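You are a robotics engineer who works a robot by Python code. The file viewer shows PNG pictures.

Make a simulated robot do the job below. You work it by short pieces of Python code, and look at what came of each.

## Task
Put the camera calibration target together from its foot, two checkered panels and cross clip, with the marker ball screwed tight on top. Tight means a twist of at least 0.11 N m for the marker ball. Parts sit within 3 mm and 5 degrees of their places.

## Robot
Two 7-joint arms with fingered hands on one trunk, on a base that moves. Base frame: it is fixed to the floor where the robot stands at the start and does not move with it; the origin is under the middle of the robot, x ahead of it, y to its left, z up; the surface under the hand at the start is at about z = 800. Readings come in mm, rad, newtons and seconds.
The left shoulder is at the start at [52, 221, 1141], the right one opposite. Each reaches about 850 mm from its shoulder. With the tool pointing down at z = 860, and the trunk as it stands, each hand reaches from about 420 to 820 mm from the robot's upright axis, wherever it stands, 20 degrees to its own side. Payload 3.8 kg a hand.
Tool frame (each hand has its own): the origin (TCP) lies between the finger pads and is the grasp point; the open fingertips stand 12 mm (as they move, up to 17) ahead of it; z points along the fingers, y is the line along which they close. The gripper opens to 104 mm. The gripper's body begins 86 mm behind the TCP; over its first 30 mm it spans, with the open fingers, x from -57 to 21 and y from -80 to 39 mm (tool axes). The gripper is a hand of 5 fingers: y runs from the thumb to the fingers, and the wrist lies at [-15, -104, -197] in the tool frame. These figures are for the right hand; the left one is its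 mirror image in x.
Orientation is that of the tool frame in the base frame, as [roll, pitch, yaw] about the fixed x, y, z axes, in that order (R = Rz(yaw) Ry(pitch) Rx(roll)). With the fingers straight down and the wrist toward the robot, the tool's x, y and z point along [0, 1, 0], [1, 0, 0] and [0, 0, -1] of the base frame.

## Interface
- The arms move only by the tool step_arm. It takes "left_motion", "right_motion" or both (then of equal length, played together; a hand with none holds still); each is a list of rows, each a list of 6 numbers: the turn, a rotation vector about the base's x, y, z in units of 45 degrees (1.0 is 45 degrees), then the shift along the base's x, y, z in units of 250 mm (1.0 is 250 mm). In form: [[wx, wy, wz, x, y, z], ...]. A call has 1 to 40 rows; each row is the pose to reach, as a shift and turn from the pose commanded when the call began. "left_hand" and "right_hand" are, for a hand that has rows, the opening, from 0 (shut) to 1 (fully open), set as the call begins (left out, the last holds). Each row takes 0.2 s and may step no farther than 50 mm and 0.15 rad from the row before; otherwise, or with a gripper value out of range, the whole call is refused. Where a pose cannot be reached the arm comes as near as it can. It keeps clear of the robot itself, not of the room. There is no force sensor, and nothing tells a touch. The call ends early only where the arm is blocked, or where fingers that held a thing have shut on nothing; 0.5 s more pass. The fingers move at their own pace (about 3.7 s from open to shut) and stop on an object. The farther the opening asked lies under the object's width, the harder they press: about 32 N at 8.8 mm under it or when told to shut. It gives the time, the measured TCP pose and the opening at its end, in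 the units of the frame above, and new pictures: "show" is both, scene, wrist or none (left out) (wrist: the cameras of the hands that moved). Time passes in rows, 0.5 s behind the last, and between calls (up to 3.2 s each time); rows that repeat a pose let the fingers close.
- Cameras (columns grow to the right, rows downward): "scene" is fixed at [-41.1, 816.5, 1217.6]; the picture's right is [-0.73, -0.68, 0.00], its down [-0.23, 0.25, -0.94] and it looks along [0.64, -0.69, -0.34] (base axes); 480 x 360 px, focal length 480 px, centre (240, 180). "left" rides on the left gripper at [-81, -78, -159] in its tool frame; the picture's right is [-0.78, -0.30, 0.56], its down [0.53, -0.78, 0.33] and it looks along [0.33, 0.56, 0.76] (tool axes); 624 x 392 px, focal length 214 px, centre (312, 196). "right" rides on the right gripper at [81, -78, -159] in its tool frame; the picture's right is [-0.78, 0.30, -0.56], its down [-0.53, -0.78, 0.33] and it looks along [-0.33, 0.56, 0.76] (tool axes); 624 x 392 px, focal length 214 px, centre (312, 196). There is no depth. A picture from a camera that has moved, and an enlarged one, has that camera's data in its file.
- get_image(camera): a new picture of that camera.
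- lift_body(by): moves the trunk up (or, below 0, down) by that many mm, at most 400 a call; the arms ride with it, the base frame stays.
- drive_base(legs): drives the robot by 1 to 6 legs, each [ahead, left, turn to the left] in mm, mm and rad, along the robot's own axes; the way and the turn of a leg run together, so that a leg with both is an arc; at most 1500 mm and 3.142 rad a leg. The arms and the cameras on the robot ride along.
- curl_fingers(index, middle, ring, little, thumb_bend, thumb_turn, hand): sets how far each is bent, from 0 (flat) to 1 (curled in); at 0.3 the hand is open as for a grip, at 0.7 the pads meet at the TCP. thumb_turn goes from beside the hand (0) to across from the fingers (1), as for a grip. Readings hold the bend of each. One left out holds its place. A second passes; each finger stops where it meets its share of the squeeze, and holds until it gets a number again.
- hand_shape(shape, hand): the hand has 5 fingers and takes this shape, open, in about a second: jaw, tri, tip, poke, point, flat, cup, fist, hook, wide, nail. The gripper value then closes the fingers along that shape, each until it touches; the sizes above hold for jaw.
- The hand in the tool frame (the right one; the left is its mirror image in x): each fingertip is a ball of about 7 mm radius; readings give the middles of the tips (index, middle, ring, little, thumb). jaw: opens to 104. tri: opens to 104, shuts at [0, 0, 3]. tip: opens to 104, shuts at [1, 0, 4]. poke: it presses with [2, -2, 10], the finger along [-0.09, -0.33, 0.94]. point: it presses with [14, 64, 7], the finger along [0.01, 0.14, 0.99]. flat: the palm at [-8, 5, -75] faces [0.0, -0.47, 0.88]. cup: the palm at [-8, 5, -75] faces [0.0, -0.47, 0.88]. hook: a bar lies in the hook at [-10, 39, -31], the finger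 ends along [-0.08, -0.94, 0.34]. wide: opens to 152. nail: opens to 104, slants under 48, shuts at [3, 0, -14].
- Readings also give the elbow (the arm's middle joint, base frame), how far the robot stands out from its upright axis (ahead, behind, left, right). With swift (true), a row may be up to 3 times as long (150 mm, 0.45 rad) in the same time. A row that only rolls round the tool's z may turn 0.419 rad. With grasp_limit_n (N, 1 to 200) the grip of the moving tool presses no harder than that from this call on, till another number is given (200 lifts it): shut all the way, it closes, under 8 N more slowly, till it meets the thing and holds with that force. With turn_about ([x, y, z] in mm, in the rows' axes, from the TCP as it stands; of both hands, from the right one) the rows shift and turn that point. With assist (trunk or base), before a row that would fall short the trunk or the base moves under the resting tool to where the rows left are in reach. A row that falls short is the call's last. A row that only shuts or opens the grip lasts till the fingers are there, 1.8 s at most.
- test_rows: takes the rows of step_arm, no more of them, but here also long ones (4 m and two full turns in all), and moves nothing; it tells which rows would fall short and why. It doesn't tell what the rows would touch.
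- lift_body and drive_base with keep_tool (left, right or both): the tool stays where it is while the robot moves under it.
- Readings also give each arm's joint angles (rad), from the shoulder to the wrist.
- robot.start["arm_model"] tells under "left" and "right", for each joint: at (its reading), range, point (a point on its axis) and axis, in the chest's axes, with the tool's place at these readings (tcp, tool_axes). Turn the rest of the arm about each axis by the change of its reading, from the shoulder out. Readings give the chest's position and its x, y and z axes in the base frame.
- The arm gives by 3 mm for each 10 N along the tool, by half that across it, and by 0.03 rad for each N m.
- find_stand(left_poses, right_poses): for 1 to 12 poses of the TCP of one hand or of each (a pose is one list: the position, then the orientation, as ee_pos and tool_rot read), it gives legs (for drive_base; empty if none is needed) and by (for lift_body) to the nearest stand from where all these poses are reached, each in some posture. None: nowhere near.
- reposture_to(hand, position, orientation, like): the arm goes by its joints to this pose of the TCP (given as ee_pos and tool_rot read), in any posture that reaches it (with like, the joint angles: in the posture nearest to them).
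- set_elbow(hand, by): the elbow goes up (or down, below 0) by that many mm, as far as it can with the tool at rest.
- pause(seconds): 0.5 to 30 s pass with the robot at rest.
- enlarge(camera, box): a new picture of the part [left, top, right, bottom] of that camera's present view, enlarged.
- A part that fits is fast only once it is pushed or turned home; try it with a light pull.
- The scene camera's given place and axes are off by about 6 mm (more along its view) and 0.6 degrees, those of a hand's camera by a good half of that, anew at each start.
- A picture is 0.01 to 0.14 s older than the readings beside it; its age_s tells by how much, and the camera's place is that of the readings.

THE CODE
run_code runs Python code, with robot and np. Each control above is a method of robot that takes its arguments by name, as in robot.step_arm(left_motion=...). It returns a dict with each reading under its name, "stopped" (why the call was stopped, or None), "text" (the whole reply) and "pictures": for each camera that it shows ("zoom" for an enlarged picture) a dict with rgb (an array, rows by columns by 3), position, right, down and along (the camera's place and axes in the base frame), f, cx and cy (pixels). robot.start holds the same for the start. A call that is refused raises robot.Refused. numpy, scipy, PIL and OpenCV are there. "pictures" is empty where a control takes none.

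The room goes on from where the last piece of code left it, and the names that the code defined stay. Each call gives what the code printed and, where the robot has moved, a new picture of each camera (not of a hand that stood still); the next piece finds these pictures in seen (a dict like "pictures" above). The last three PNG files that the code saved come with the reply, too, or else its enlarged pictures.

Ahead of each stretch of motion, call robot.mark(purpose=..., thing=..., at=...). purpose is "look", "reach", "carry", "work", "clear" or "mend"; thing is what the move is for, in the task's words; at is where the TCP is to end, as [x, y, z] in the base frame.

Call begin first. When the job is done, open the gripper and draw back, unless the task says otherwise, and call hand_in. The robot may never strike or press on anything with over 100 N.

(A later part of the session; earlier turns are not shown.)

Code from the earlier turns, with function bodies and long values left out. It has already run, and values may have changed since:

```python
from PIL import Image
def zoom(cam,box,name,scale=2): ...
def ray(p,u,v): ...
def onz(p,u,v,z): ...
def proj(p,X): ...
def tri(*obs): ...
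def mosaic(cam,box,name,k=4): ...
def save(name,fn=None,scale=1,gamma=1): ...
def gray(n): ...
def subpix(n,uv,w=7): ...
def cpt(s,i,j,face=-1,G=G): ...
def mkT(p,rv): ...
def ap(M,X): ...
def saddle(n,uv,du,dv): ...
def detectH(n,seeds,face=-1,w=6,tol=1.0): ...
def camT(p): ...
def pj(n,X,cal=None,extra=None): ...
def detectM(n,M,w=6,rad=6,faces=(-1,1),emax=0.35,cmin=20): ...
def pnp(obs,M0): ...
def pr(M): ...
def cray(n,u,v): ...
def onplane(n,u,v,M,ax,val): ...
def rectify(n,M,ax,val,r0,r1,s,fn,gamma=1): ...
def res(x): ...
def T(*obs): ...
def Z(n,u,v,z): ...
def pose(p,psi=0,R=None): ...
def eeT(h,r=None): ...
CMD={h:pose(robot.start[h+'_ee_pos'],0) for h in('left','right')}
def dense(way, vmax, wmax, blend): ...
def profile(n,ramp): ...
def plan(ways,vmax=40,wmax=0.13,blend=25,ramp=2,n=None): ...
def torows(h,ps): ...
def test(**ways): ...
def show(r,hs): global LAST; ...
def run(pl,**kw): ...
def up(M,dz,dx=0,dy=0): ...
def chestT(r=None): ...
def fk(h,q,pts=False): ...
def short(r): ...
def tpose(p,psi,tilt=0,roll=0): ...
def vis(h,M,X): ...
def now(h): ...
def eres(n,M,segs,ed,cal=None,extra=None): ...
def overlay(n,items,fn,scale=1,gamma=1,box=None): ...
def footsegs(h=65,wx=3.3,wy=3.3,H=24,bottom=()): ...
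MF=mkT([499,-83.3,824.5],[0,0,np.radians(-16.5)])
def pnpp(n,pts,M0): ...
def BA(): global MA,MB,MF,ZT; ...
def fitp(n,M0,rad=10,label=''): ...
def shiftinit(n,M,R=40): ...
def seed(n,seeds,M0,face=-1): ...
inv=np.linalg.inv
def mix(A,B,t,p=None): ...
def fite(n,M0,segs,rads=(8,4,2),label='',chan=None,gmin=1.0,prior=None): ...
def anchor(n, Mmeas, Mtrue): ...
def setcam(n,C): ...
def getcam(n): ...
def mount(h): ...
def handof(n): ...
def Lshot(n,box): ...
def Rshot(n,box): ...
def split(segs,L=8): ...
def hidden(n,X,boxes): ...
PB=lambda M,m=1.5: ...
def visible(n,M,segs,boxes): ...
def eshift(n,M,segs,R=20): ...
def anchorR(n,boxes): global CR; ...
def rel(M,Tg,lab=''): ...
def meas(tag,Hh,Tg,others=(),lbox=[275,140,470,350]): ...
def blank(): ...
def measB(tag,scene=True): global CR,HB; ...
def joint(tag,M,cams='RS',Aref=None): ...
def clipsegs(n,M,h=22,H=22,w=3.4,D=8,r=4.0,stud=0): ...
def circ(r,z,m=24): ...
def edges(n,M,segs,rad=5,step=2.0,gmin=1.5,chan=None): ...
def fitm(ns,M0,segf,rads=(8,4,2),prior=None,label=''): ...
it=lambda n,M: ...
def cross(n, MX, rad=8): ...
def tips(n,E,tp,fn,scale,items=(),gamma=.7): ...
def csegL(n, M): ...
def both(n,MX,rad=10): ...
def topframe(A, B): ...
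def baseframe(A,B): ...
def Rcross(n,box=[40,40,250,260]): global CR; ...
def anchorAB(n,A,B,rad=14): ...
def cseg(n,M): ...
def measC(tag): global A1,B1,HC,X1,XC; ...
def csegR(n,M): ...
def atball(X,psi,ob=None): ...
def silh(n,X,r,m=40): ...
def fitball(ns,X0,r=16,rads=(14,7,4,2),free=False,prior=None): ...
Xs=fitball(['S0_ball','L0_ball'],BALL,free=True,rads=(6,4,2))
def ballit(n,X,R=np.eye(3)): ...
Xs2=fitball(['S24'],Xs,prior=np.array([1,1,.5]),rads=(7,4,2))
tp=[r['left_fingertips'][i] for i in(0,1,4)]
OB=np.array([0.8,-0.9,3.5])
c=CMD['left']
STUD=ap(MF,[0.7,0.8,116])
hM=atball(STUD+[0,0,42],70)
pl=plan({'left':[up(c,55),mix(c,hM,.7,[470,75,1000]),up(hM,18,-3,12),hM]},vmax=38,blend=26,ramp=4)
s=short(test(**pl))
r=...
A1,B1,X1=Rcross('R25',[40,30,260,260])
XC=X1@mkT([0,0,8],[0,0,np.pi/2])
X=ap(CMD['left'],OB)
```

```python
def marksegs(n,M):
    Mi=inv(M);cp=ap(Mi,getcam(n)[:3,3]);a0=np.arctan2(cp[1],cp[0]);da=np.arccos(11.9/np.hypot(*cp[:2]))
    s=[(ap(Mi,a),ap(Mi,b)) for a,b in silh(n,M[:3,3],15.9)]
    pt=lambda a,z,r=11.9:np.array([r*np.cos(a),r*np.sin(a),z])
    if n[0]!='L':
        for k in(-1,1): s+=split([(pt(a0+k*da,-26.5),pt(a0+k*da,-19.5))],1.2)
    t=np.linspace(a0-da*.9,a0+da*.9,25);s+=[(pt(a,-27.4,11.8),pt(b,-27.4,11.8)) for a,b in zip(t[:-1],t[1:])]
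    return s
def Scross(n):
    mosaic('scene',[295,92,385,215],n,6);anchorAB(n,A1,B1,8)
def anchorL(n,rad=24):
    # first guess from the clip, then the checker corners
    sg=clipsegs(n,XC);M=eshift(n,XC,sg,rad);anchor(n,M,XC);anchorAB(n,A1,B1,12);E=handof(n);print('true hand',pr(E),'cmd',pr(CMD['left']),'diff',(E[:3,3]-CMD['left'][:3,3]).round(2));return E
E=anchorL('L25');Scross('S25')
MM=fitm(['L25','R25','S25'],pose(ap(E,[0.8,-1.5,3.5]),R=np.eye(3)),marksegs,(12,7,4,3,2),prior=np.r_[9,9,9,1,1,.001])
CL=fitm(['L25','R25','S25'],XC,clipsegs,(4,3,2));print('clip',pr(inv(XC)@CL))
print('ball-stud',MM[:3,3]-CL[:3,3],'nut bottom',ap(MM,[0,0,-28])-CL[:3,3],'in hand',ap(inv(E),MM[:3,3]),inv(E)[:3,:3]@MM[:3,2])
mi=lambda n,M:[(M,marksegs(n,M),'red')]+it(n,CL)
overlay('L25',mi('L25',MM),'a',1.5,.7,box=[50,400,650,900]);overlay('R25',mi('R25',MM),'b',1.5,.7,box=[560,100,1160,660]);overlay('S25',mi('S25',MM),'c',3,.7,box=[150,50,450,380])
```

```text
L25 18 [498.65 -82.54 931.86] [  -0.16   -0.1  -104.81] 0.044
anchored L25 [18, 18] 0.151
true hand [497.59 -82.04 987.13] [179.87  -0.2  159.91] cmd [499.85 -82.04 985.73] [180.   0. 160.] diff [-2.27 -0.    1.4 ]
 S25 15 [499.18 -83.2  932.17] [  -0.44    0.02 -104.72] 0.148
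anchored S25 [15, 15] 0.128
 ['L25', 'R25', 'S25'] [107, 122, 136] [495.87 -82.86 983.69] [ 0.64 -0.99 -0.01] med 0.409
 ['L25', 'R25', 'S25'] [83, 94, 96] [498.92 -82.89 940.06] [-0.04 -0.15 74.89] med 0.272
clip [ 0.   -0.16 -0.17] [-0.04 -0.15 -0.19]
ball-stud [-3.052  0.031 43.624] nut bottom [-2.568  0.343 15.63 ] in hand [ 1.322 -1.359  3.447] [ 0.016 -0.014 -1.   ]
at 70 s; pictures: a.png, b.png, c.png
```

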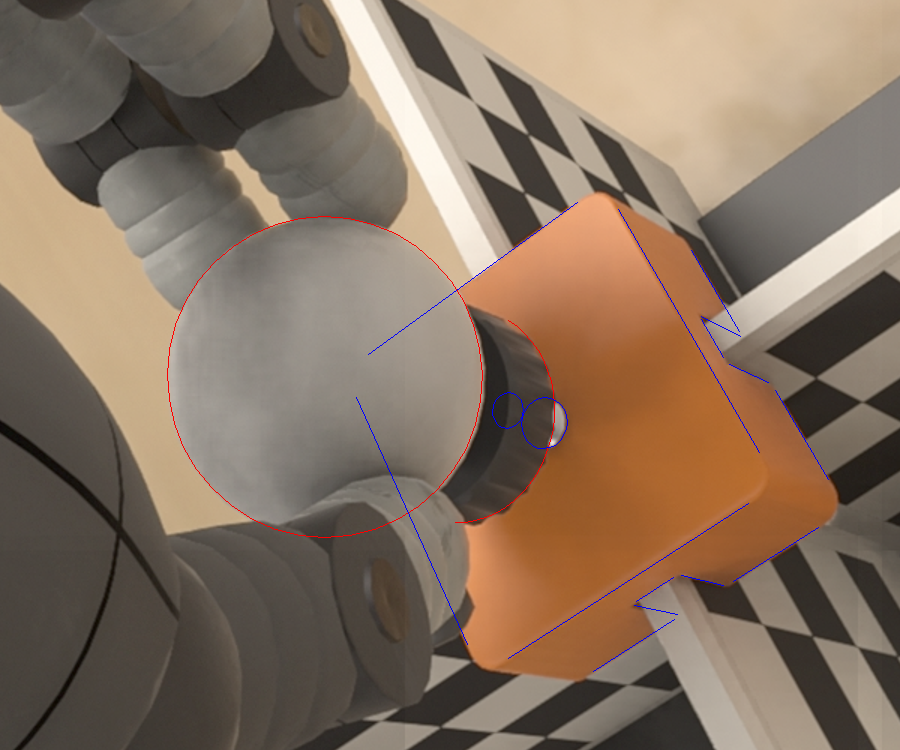

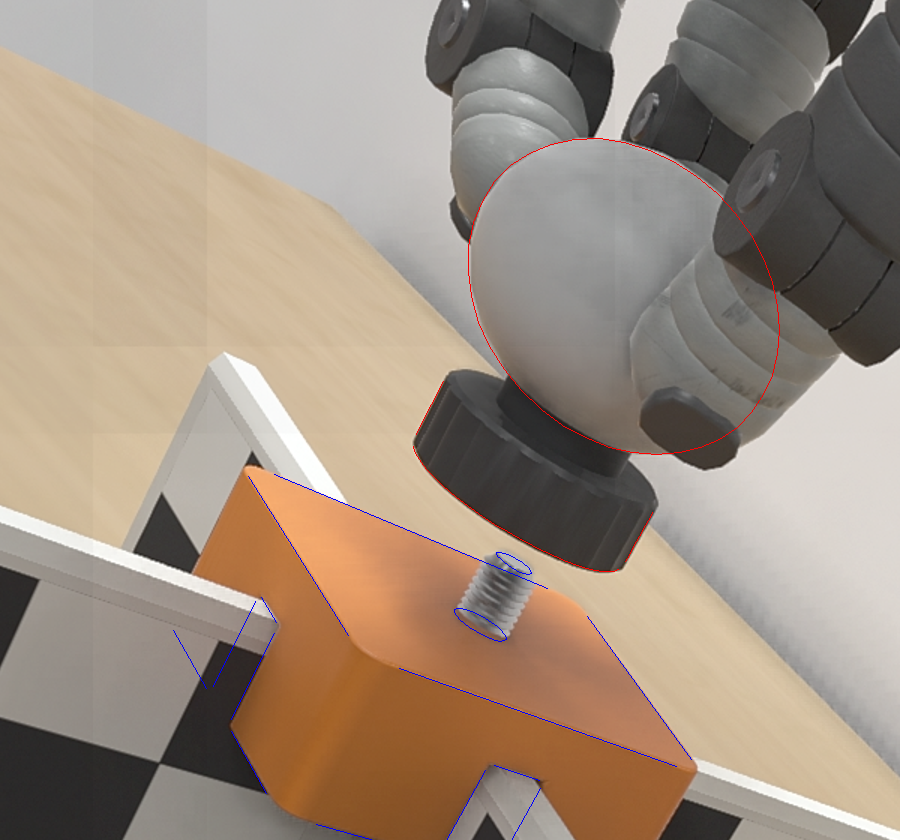

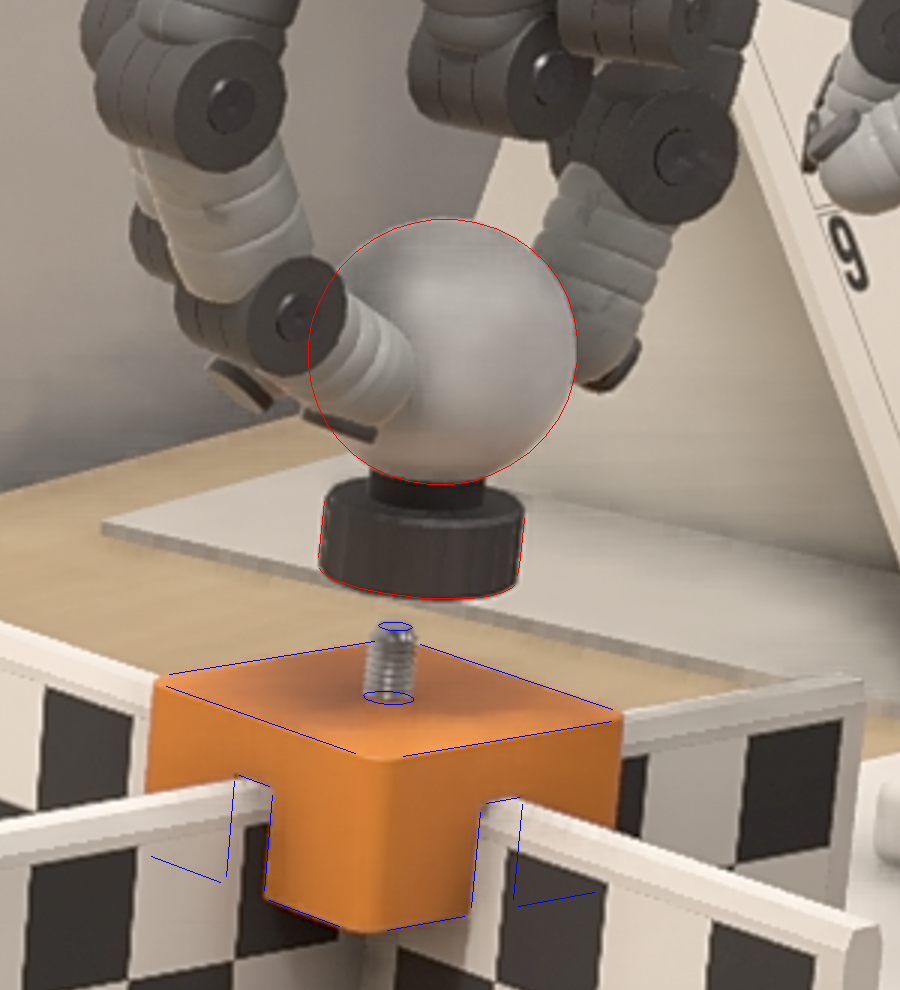

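```python
OB=np.array([1.5,-0.4,3.5])
tM=up(CMD['left'],-15.6,2.7,-0.25)   # TCP with the nut down on the clip
robot.mark(purpose='carry',thing='marker ball',at=up(tM,6)[:3,3].round(1).tolist())
r=run({'left':[up(tM,z) for z in(13,11,10,8.7,7.3,6)]})
HM=np.array([1.3,-1.4,3.5])
def measM(tag,M0=None,cams='LRS',pics=True):
    global A1,B1,X1,XC,CL,MM,E
    A1,B1,X1=Rcross('R'+tag,[40,30,260,260]);XC=X1@mkT([0,0,8],[0,0,np.pi/2])
    Lshot('L'+tag,[240,130,480,385]);E=anchorL('L'+tag)
    if 'S' in cams: Scross('S'+tag)
    ns=[k+tag for k in cams]
    MM=fitm(ns,pose(ap(E,HM),R=np.eye(3)) if M0 is None else M0,marksegs,(10,7,4,3,2),prior=np.r_[9,9,9,1,1,.001])
    CL=fitm(ns,XC,clipsegs,(6,4,3,2));print('clip',pr(inv(XC)@CL))
    print('ball-stud',MM[:3,3]-CL[:3,3],'nut bottom',ap(MM,[0,0,-28])-CL[:3,3],'in hand',ap(inv(E),MM[:3,3]))
    if pics:
        overlay('L'+tag,mi('L'+tag,MM),'a',1.2,.7,box=[230,400,830,900]);overlay('R'+tag,mi('R'+tag,MM),'b',1.5,.7,box=[560,140,1160,700])
        if 'S' in cams: overlay('S'+tag,[],'c',3,.7,box=[150,90,450,380])
        else: Image.new('RGB',(8,8)).save('c.png')
measM('26')
```

```text
rows 6 t 71.2 stopped None
left [501.9 -83.  979.9] [179.91  -0.06 159.91] err [-0.65 -0.71  3.77] [ 0.11  0.02 -0.09] w 22.0 
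  q [1.941, -0.227, -1.747, 1.066, 1.454, -1.986, 2.409] elbow [327.1, 128.7, 1197.1]
cross R26 [15, 17] [498.6  -82.8  824.24] [ -0.13  -0.02 -14.99] 0.33
foot seen at [497.9  -83.18 824.45] [ -0.01  -0.02 -14.93]
A top [-0.59  0.75 -0.04] [-0.37  0.   -0.04] bottom [[-65.59, 0.01, -120.04], [-0.59, -0.04, -120.04], [64.41, -0.09, -120.04]]
B top [-0.43 -0.54  0.03] [0.27 0.   0.04] bottom [[-65.43, -0.02, -119.96], [-0.43, 0.03, -119.96], [64.57, 0.08, -119.96]]
crossing in foot frame [  0.75   0.54 108.  ] [-0.  0. -0.]
 L26 21 [498.42 -82.27 931.24] [  -0.22   -0.1  -104.72] 0.067
anchored L26 [21, 17] 0.175
true hand [500.41 -82.62 978.07] [179.9   -0.14 159.83] cmd [502.55 -82.29 976.13] [180.   0. 160.] diff [-2.14 -0.33  1.94]
 S26 15 [499.18 -83.21 932.16] [  -0.44    0.02 -104.72] 0.148
anchored S26 [15, 15] 0.138
 ['L26', 'R26', 'S26'] [101, 113, 132] [498.84 -83.56 974.48] [ 0.95 -0.98 -0.01] med 0.373
 ['L26', 'R26', 'S26'] [67, 84, 87] [498.96 -82.87 940.06] [-0.06 -0.15 74.76] med 0.292
clip [ 0.06 -0.19 -0.17] [-0.06 -0.15 -0.32]
ball-stud [-0.127 -0.685 34.426] nut bottom [ 0.351 -0.223  6.434] in hand [ 1.144 -1.422  3.586]
at 71 s; pictures: scene, left, a.png, b.png, c.png
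```

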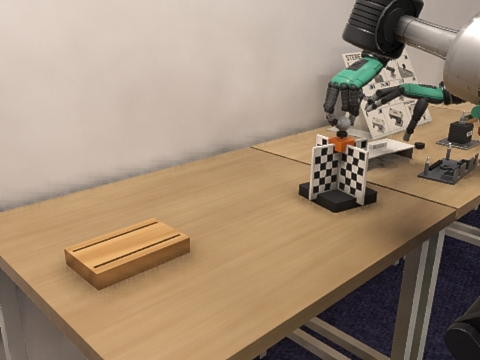

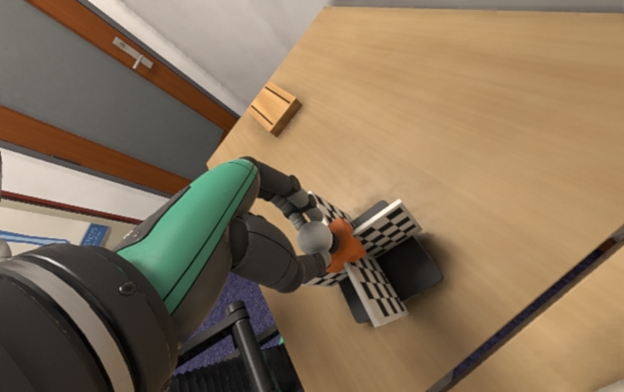

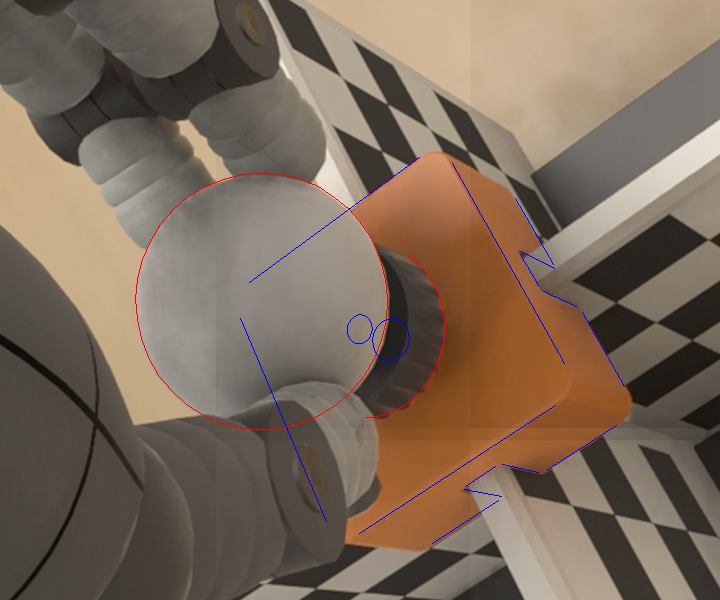

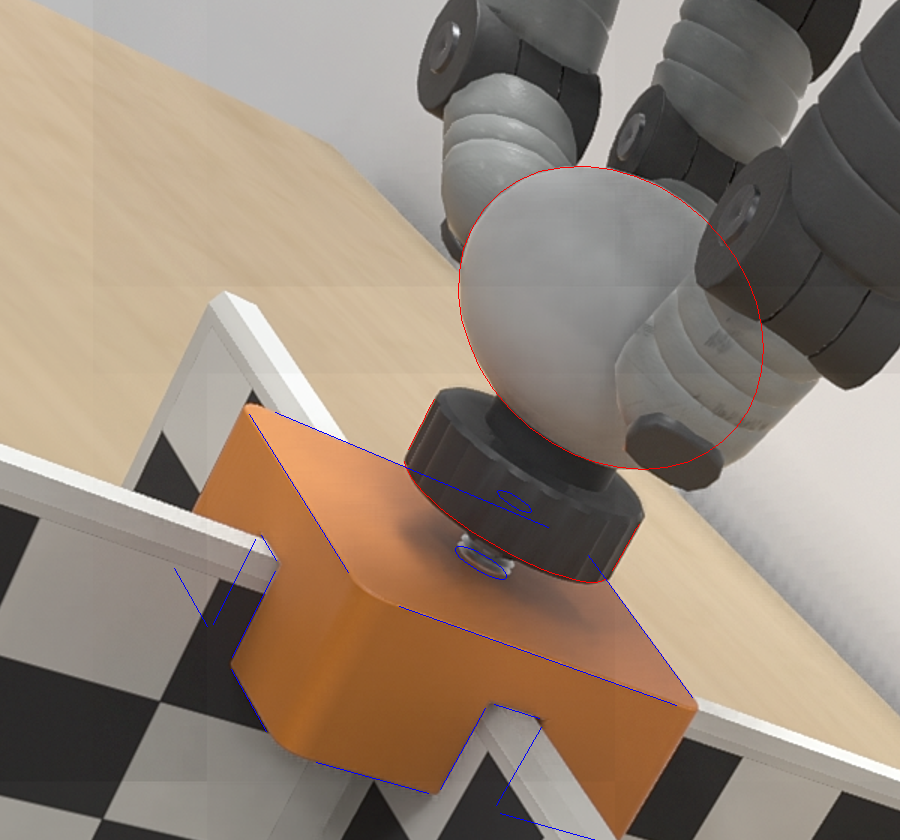

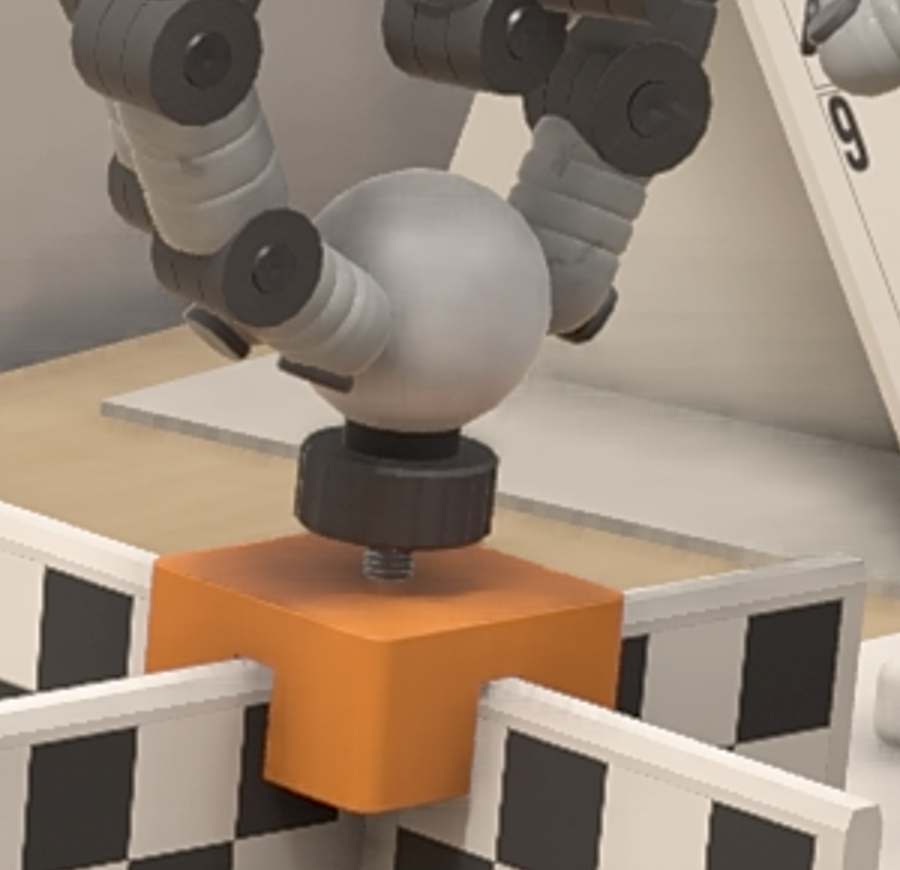

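```python
tM=up(tM,0,-0.1,0.3)
robot.mark(purpose='carry',thing='marker ball',at=up(tM,2)[:3,3].round(1).tolist())
r=run({'left':[up(tM,z) for z in(4.6,3.2,1.8)]})
measM('27')
```

```text
rows 3 t 72.0 stopped None
left [501.9 -81.3 975.8] [179.97   0.11 159.97] err [-0.55  0.69  3.87] [-0.01 -0.12 -0.03] w 21.9 
  q [1.936, -0.218, -1.749, 1.077, 1.45, -1.983, 2.416] elbow [324.9, 126.6, 1196.0]
cross R27 [15, 18] [498.84 -82.52 823.87] [ -0.08  -0.02 -15.02] 0.294
foot seen at [498.16 -83.04 824.02] [ -0.01  -0.   -14.91]
A top [-0.65  0.62 -0.04] [-0.31  0.   -0.03] bottom [[-65.65, 0.01, -120.04], [-0.65, -0.03, -120.04], [64.35, -0.07, -120.04]]
B top [-0.41 -0.99  0.04] [0.5  0.   0.03] bottom [[-65.41, 0.01, -119.96], [-0.41, 0.05, -119.96], [64.59, 0.09, -119.96]]
crossing in foot frame [  0.62   0.99 108.  ] [0. 0. 0.]
 L27 21 [497.99 -82.13 930.57] [  -0.24   -0.05 -104.76] 0.061
anchored L27 [21, 17] 0.16
true hand [500.27 -81.17 975.44] [179.95  -0.05 159.87] cmd [502.45 -81.99 971.93] [180.   0. 160.] diff [-2.18  0.82  3.51]
 S27 15 [499.11 -83.2  932.12] [  -0.38    0.05 -104.65] 0.163
anchored S27 [15, 15] 0.136
 ['L27', 'R27', 'S27'] [101, 108, 139] [498.77 -82.21 972.41] [ 0.31 -0.5  -0.  ] med 0.331
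 ['L27', 'R27', 'S27'] [73, 84, 86] [498.89 -82.29 940.1 ] [-0.28 -0.35 74.93] med 0.262
clip [ 0.15 -0.08 -0.13] [-0.28 -0.35 -0.15]
ball-stud [-0.116  0.076 32.316] nut bottom [0.127 0.225 4.317] in hand [ 1.051 -1.494  3.032]
at 72 s; pictures: scene, a.png, b.png, c.png
```

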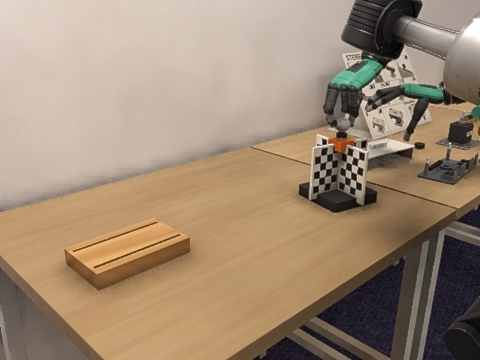

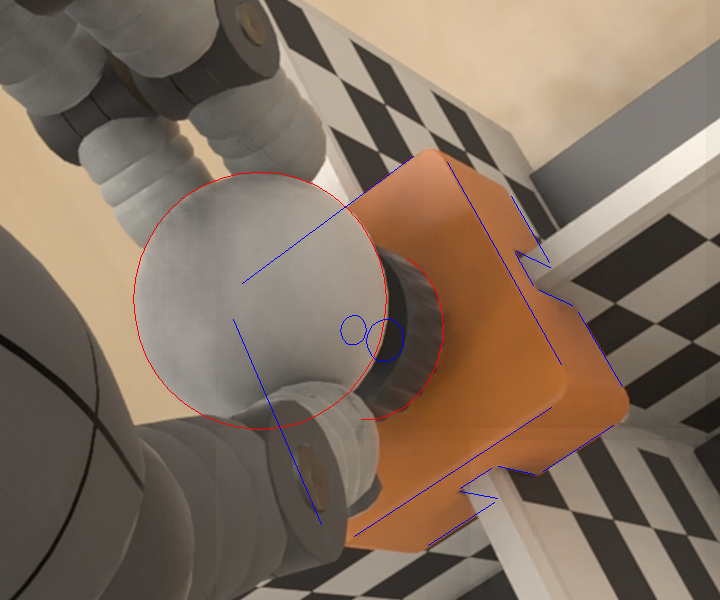

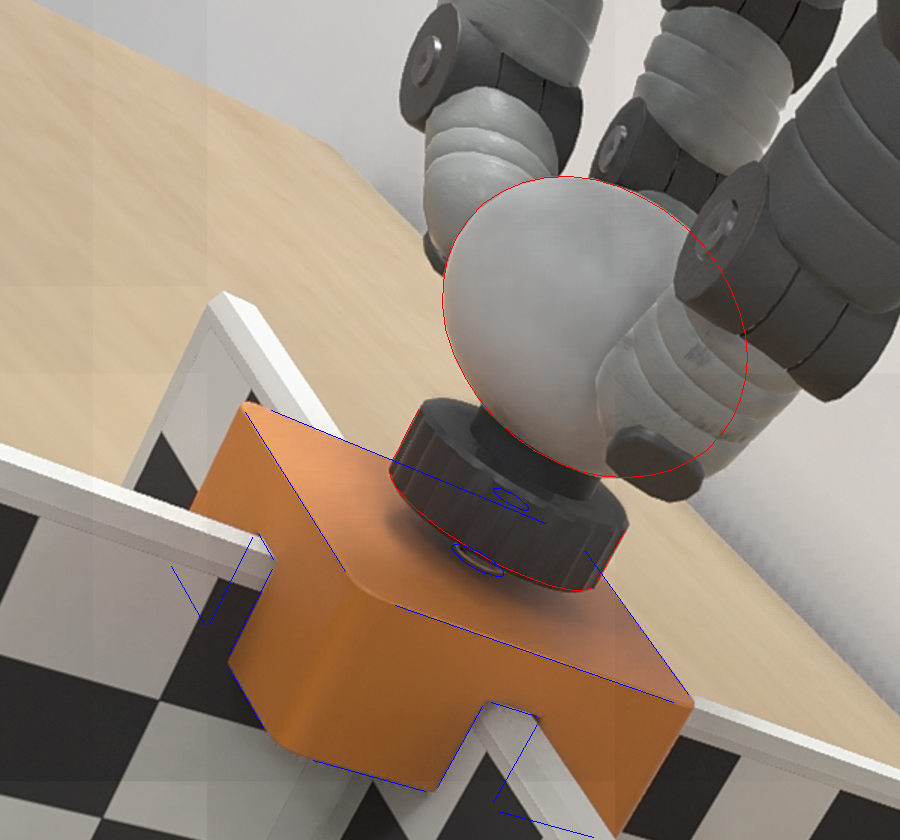

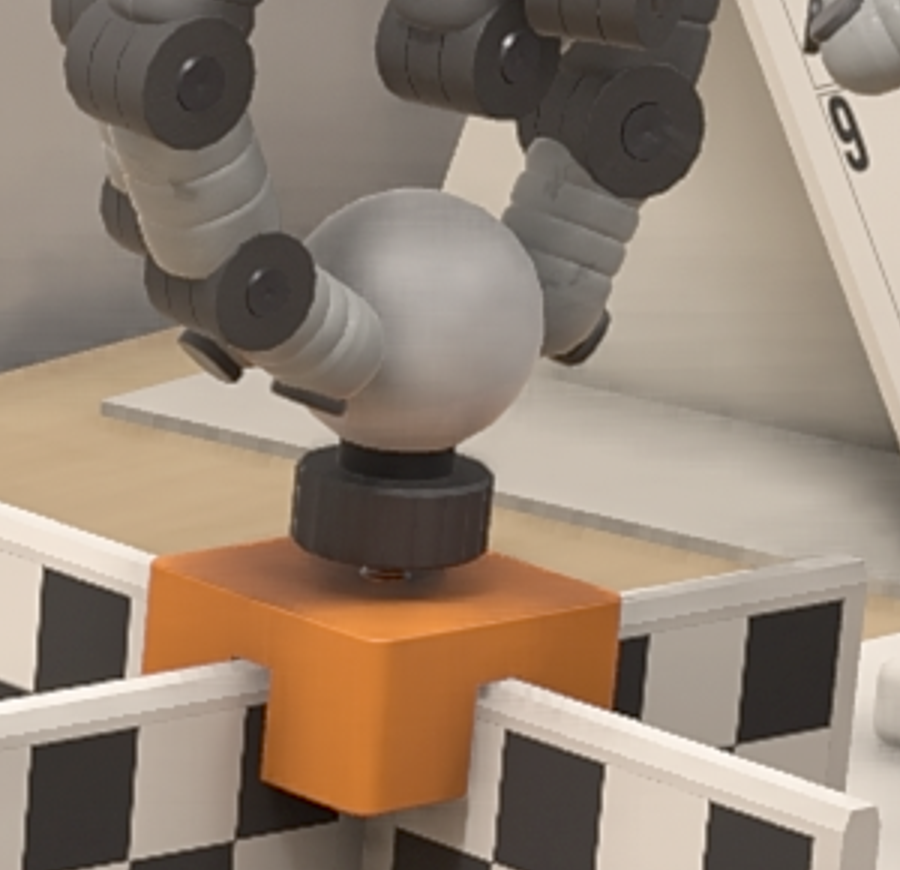

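```python
PIV=ap(CMD['left'],OB);print(PIV)
def stroke(a,b,p0,p1=None,step=11,ramp=2):
    n=1
    while profile(n,ramp)[1]*abs(b-a)>step: n+=1
    s,_=profile(n,ramp);p1=p0 if p1 is None else p1
    return {'left':[atball(np.array(p0)*(1-t)+np.array(p1)*t,a+(b-a)*t) for t in s]}
print(short(test(**stroke(70,-160,PIV))))
robot.mark(purpose='work',thing='marker ball',at=CMD['left'][:3,3].round(1).tolist())
r=run(stroke(70,-45,PIV));print(r['left_fingertips'])
measM('28',cams='LR')
```

```text
[500.907 -81.854 968.432]
[]
rows 13 t 75.0 stopped None
left [498.9 -83.7 976.7] [179.68  -0.06  44.98] err [-1.23 -0.5   4.77] [-0.19 -0.27 -0.02] w 22.8 
  q [1.848, 0.419, -1.618, 1.754, 1.307, -1.012, 0.656] elbow [331.3, 311.9, 1173.7]
[[-8.7, 17.3, 4.5], [9.3, 17.8, 4.5], [24.5, -3.8, -65.9], [37.2, -5.5, -71.6], [-0.6, -21.6, 2.9]]
cross R28 [15, 17] [498.56 -83.25 823.17] [ -0.2    0.18 -15.12] 0.349
foot seen at [497.85 -83.78 823.8 ] [  0.     0.05 -15.1 ]
A top [-0.37  0.51 -0.02] [-0.26  0.   -0.04] bottom [[-65.37, 0.02, -120.02], [-0.37, -0.03, -120.02], [64.63, -0.07, -120.02]]
B top [-0.36 -0.07  0.02] [0.03 0.   0.04] bottom [[-65.36, -0.04, -119.98], [-0.36, 0.0, -119.98], [64.64, 0.05, -119.98]]
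crossing in foot frame [  0.51   0.07 108.  ] [-0.  0.  0.]
 L28 26 [499.82 -83.12 929.8 ] [  -0.61   -0.   -104.95] 0.043
anchored L28 [26, 13] 0.068
true hand [498.89 -84.41 974.93] [179.7   -0.22  45.02] cmd [500.13 -83.2  971.93] [180.   0.  45.] diff [-1.24 -1.21  3.  ]
 ['L28', 'R28'] [103, 120] [498.23 -83.22 972.07] [ 0.24 -0.35 -0.  ] med 0.331
 ['L28', 'R28'] [59, 83] [498.32 -83.27 940.08] [-0.37 -0.3  74.11] med 0.214
clip [-0.03  0.11 -0.15] [-0.37 -0.3  -0.97]
ball-stud [-0.086  0.056 31.989] nut bottom [0.083 0.172 3.99 ] in hand [ 0.361 -1.326  2.852]
at 75 s; pictures: scene, left, a.png, b.png, c.png
```

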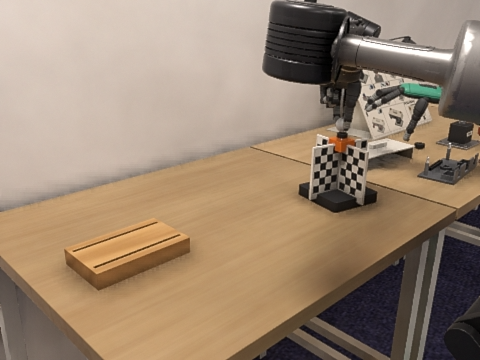

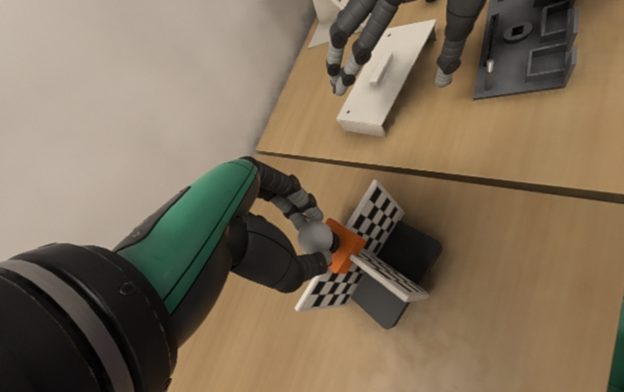

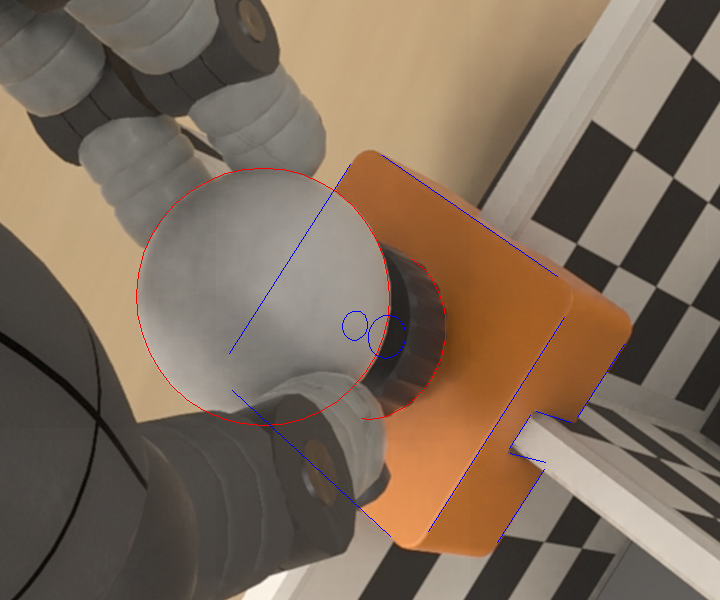

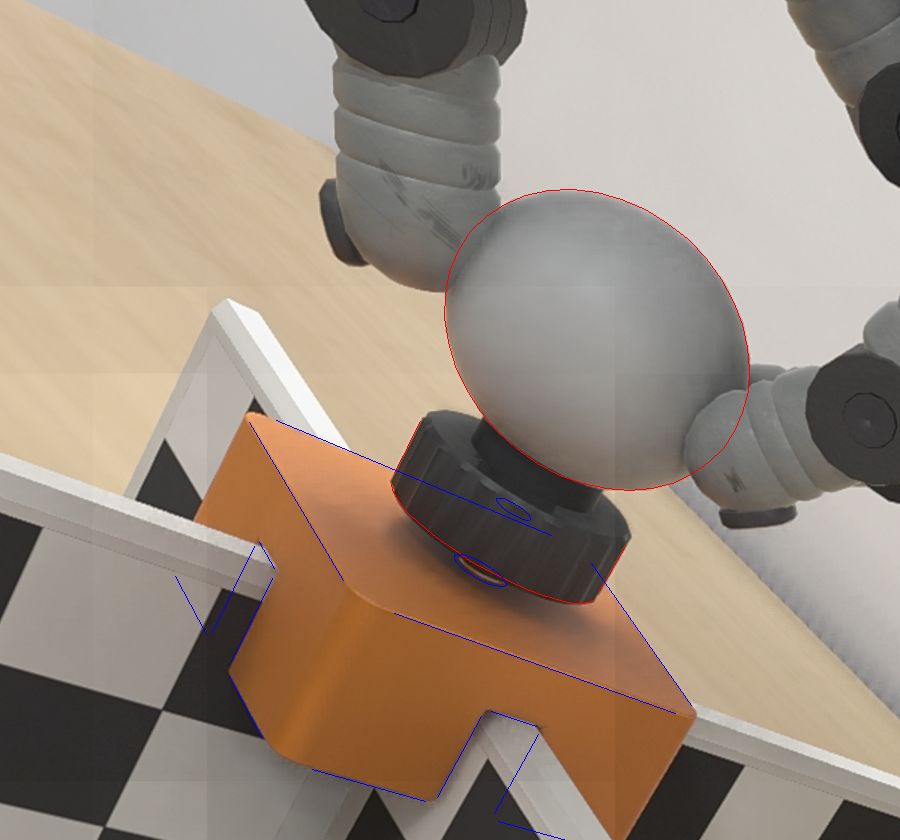

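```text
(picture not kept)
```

```python
OB=np.array([1.0,-0.5,3.5]);p0=ap(CMD['left'],OB);PIV=np.array([500.8,-81.9,968.4])
r=run(stroke(-45,-155,p0,PIV));print(r['left_fingertips'],r.get("left joints allow a turn about the tool's z of"))
measM('29',cams='LR')
```

```text
rows 12 t 77.8 stopped None
left [498.3 -81.5 976.1] [179.79  -0.34 -64.8 ] err [-1.62 -0.29  4.2 ] [-0.4   0.04  0.2 ] w 23.2 
  q [1.745, -0.152, -1.468, 0.581, 2.126, -1.866, -1.852] elbow [336.6, 147.6, 1148.8]
[[-8.8, 16.8, 3.5], [9.3, 17.8, 4.5], [24.5, -3.8, -65.9], [37.2, -5.5, -71.6], [0.2, -21.4, 2.9]] [0.175, -4.363]
cross R29 [15, 17] [499.02 -82.21 823.92] [ -0.2   -0.01 -15.25] 0.359
foot seen at [498.1  -82.7  824.59] [ -0.02  -0.04 -14.96]
A top [-0.31  0.19 -0.03] [-0.1  -0.   -0.01] bottom [[-65.31, 0.01, -120.03], [-0.31, -0.01, -120.03], [64.69, -0.03, -120.03]]
B top [-0.42 -0.03  0.03] [0.01 0.   0.01] bottom [[-65.42, -0.02, -119.97], [-0.42, 0.0, -119.97], [64.58, 0.02, -119.97]]
crossing in foot frame [  0.19   0.03 108.  ] [-0.  0.  0.]
 L29 few 0
numpy/_core/fromnumeric.py:3860: RuntimeWarning: Mean of empty slice.
  return _methods._mean(a, axis=axis, dtype=dtype,
numpy/_core/_methods.py:144: RuntimeWarning: invalid value encountered in scalar divide
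  ret = ret.dtype.type(ret / rcount)
anchored L29 [0, 0] nan
true hand [494.82 -83.67 976.08] [180.   0. -65.] cmd [499.92 -81.21 971.9 ] [180.   0. -65.] diff [-5.1  -2.47  4.18]
 ['L29', 'R29'] [87, 127] [496.28 -84.82 972.37] [ 0.53 -1.12 -0.  ] med 0.311
 ['L29', 'R29'] [39, 70] [497.06 -84.34 940.59] [ 0.13 -0.31 74.88] med 0.32
clip [-1.34  0.73  0.36] [ 0.13 -0.31 -0.2 ]
ball-stud [-0.773 -0.488 31.776] nut bottom [-0.225 -0.229  3.783] in hand [ 1.66  -0.837  3.715]
at 78 s; pictures: scene, left, a.png, b.png, c.png
```

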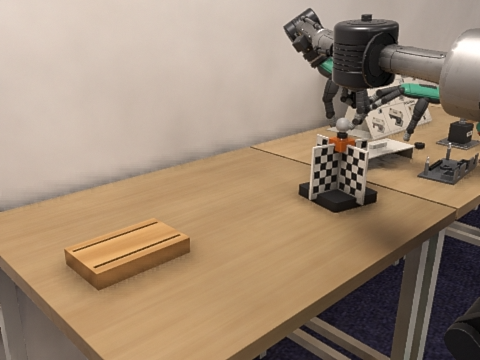

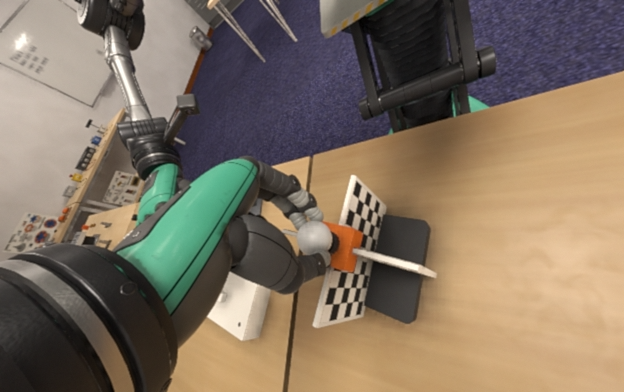

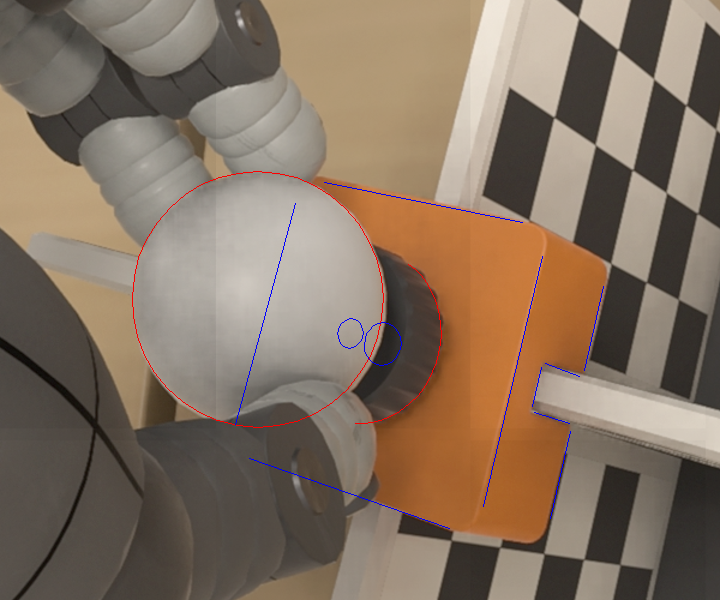

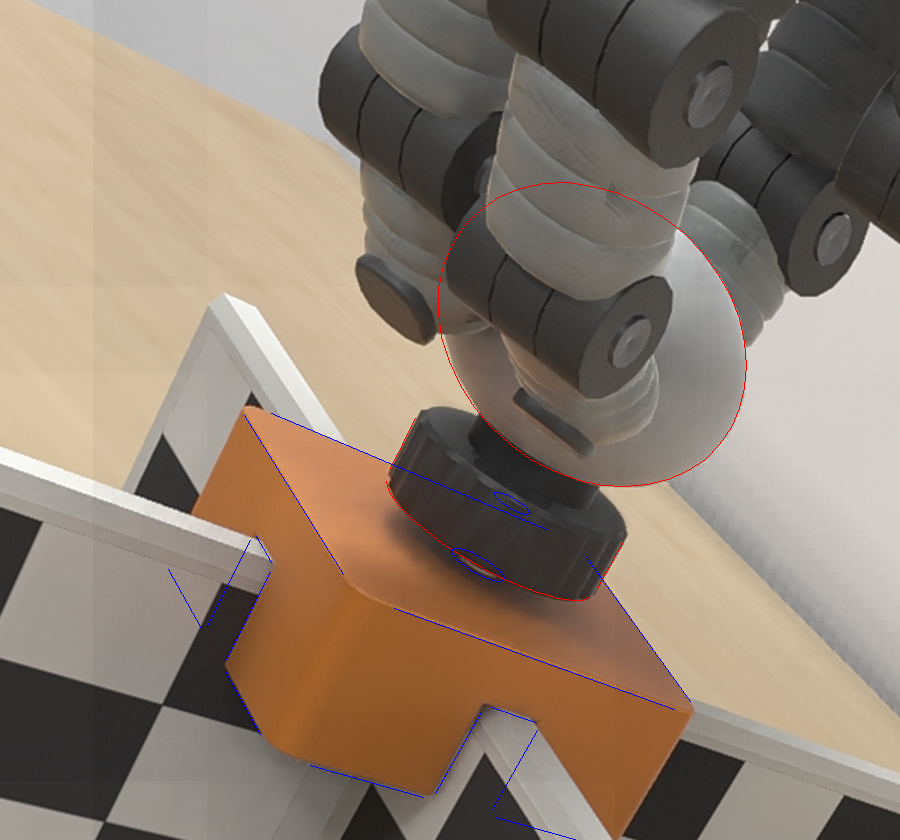

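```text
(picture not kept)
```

```python
import io,contextlib,warnings
warnings.filterwarnings('ignore')
def anchorL(n,rad=24):
    C=CMD['left']@mkT([0.62,1.14,0],[0,0,0]);C[:3,3]+=[-2.3,-0.9,2.0];setcam(n,C@mount('left'))
    sg=clipsegs(n,XC);M=eshift(n,XC,sg,rad);anchor(n,M,XC)
    cp=getcam(n)[:3,3];a,b=(A1,B1) if abs(ap(inv(A1),cp)[1])>abs(ap(inv(B1),cp)[1]) else (B1,A1)
    anchorAB(n,a,b,12);E=handof(n);print('true hand',pr(E),'diff',(E[:3,3]-CMD['left'][:3,3]).round(2));return E
def quiet(f,keys,*a,**k):
    s=io.StringIO()
    with contextlib.redirect_stdout(s): f(*a,**k)
    print('\n'.join(l for l in s.getvalue().splitlines() if l.startswith(keys)))
KEYS=('foot seen','crossing','true hand','clip','ball-stud')
def back(a,b,gap):
    p0=ap(CMD['left'],OB);p1=np.array([PIV[0],PIV[1],966.8+gap])
    pl=stroke(a,b,p0,p1,step=18);pl['left']=[CMD['left'].copy()]+pl['left']
    robot.mark(purpose='reach',thing='marker ball',at=pl['left'][-1][:3,3].round(1).tolist())
    return run(pl,left_hand=0.45)
def turn(a,b,dz,N=20,step=12):
    p0=ap(CMD['left'],OB);p1=np.array([PIV[0],PIV[1],p0[2]-dz])
    pl=stroke(a,b,p0,p1,step=step);pl['left']=[CMD['left'].copy()]+pl['left']
    robot.mark(purpose='work',thing='marker ball',at=pl['left'][-1][:3,3].round(1).tolist())
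    return run(pl,left_hand=0.0,grasp_limit_n=N)
r=back(-155,70,3.7)
quiet(measM,KEYS,'30',M0=pose(XC[:3,3]+[0,0,31.6],R=np.eye(3)))
```

```text
rows 16 t 82.5 stopped None
left [502.5 -81.5 975.7] [179.91   0.06 159.97] err [0.59 0.27 1.7 ] [ 0.07 -0.09 -0.03] w 47.2 
  q [1.92, -0.218, -1.731, 1.073, 1.428, -1.995, 2.414] elbow [327.8, 125.2, 1193.4]
foot seen at [497.63 -83.23 824.51] [  0.03   0.   -14.93]
crossing in foot frame [  0.03   0.12 108.  ] [0. 0. 0.]
true hand [500.27 -81.37 975.26] [179.91  -0.09 160.21] diff [-1.64  0.4   1.26]
clip [-0.04  0.05 -0.16] [-0.17 -0.2  -1.08]
ball-stud [-0.024 -0.003 31.689] nut bottom [0.127 0.016 3.69 ] in hand [ 1.647 -2.466  3.497]
at 82 s; pictures: scene, left, a.png, b.png, c.png
```

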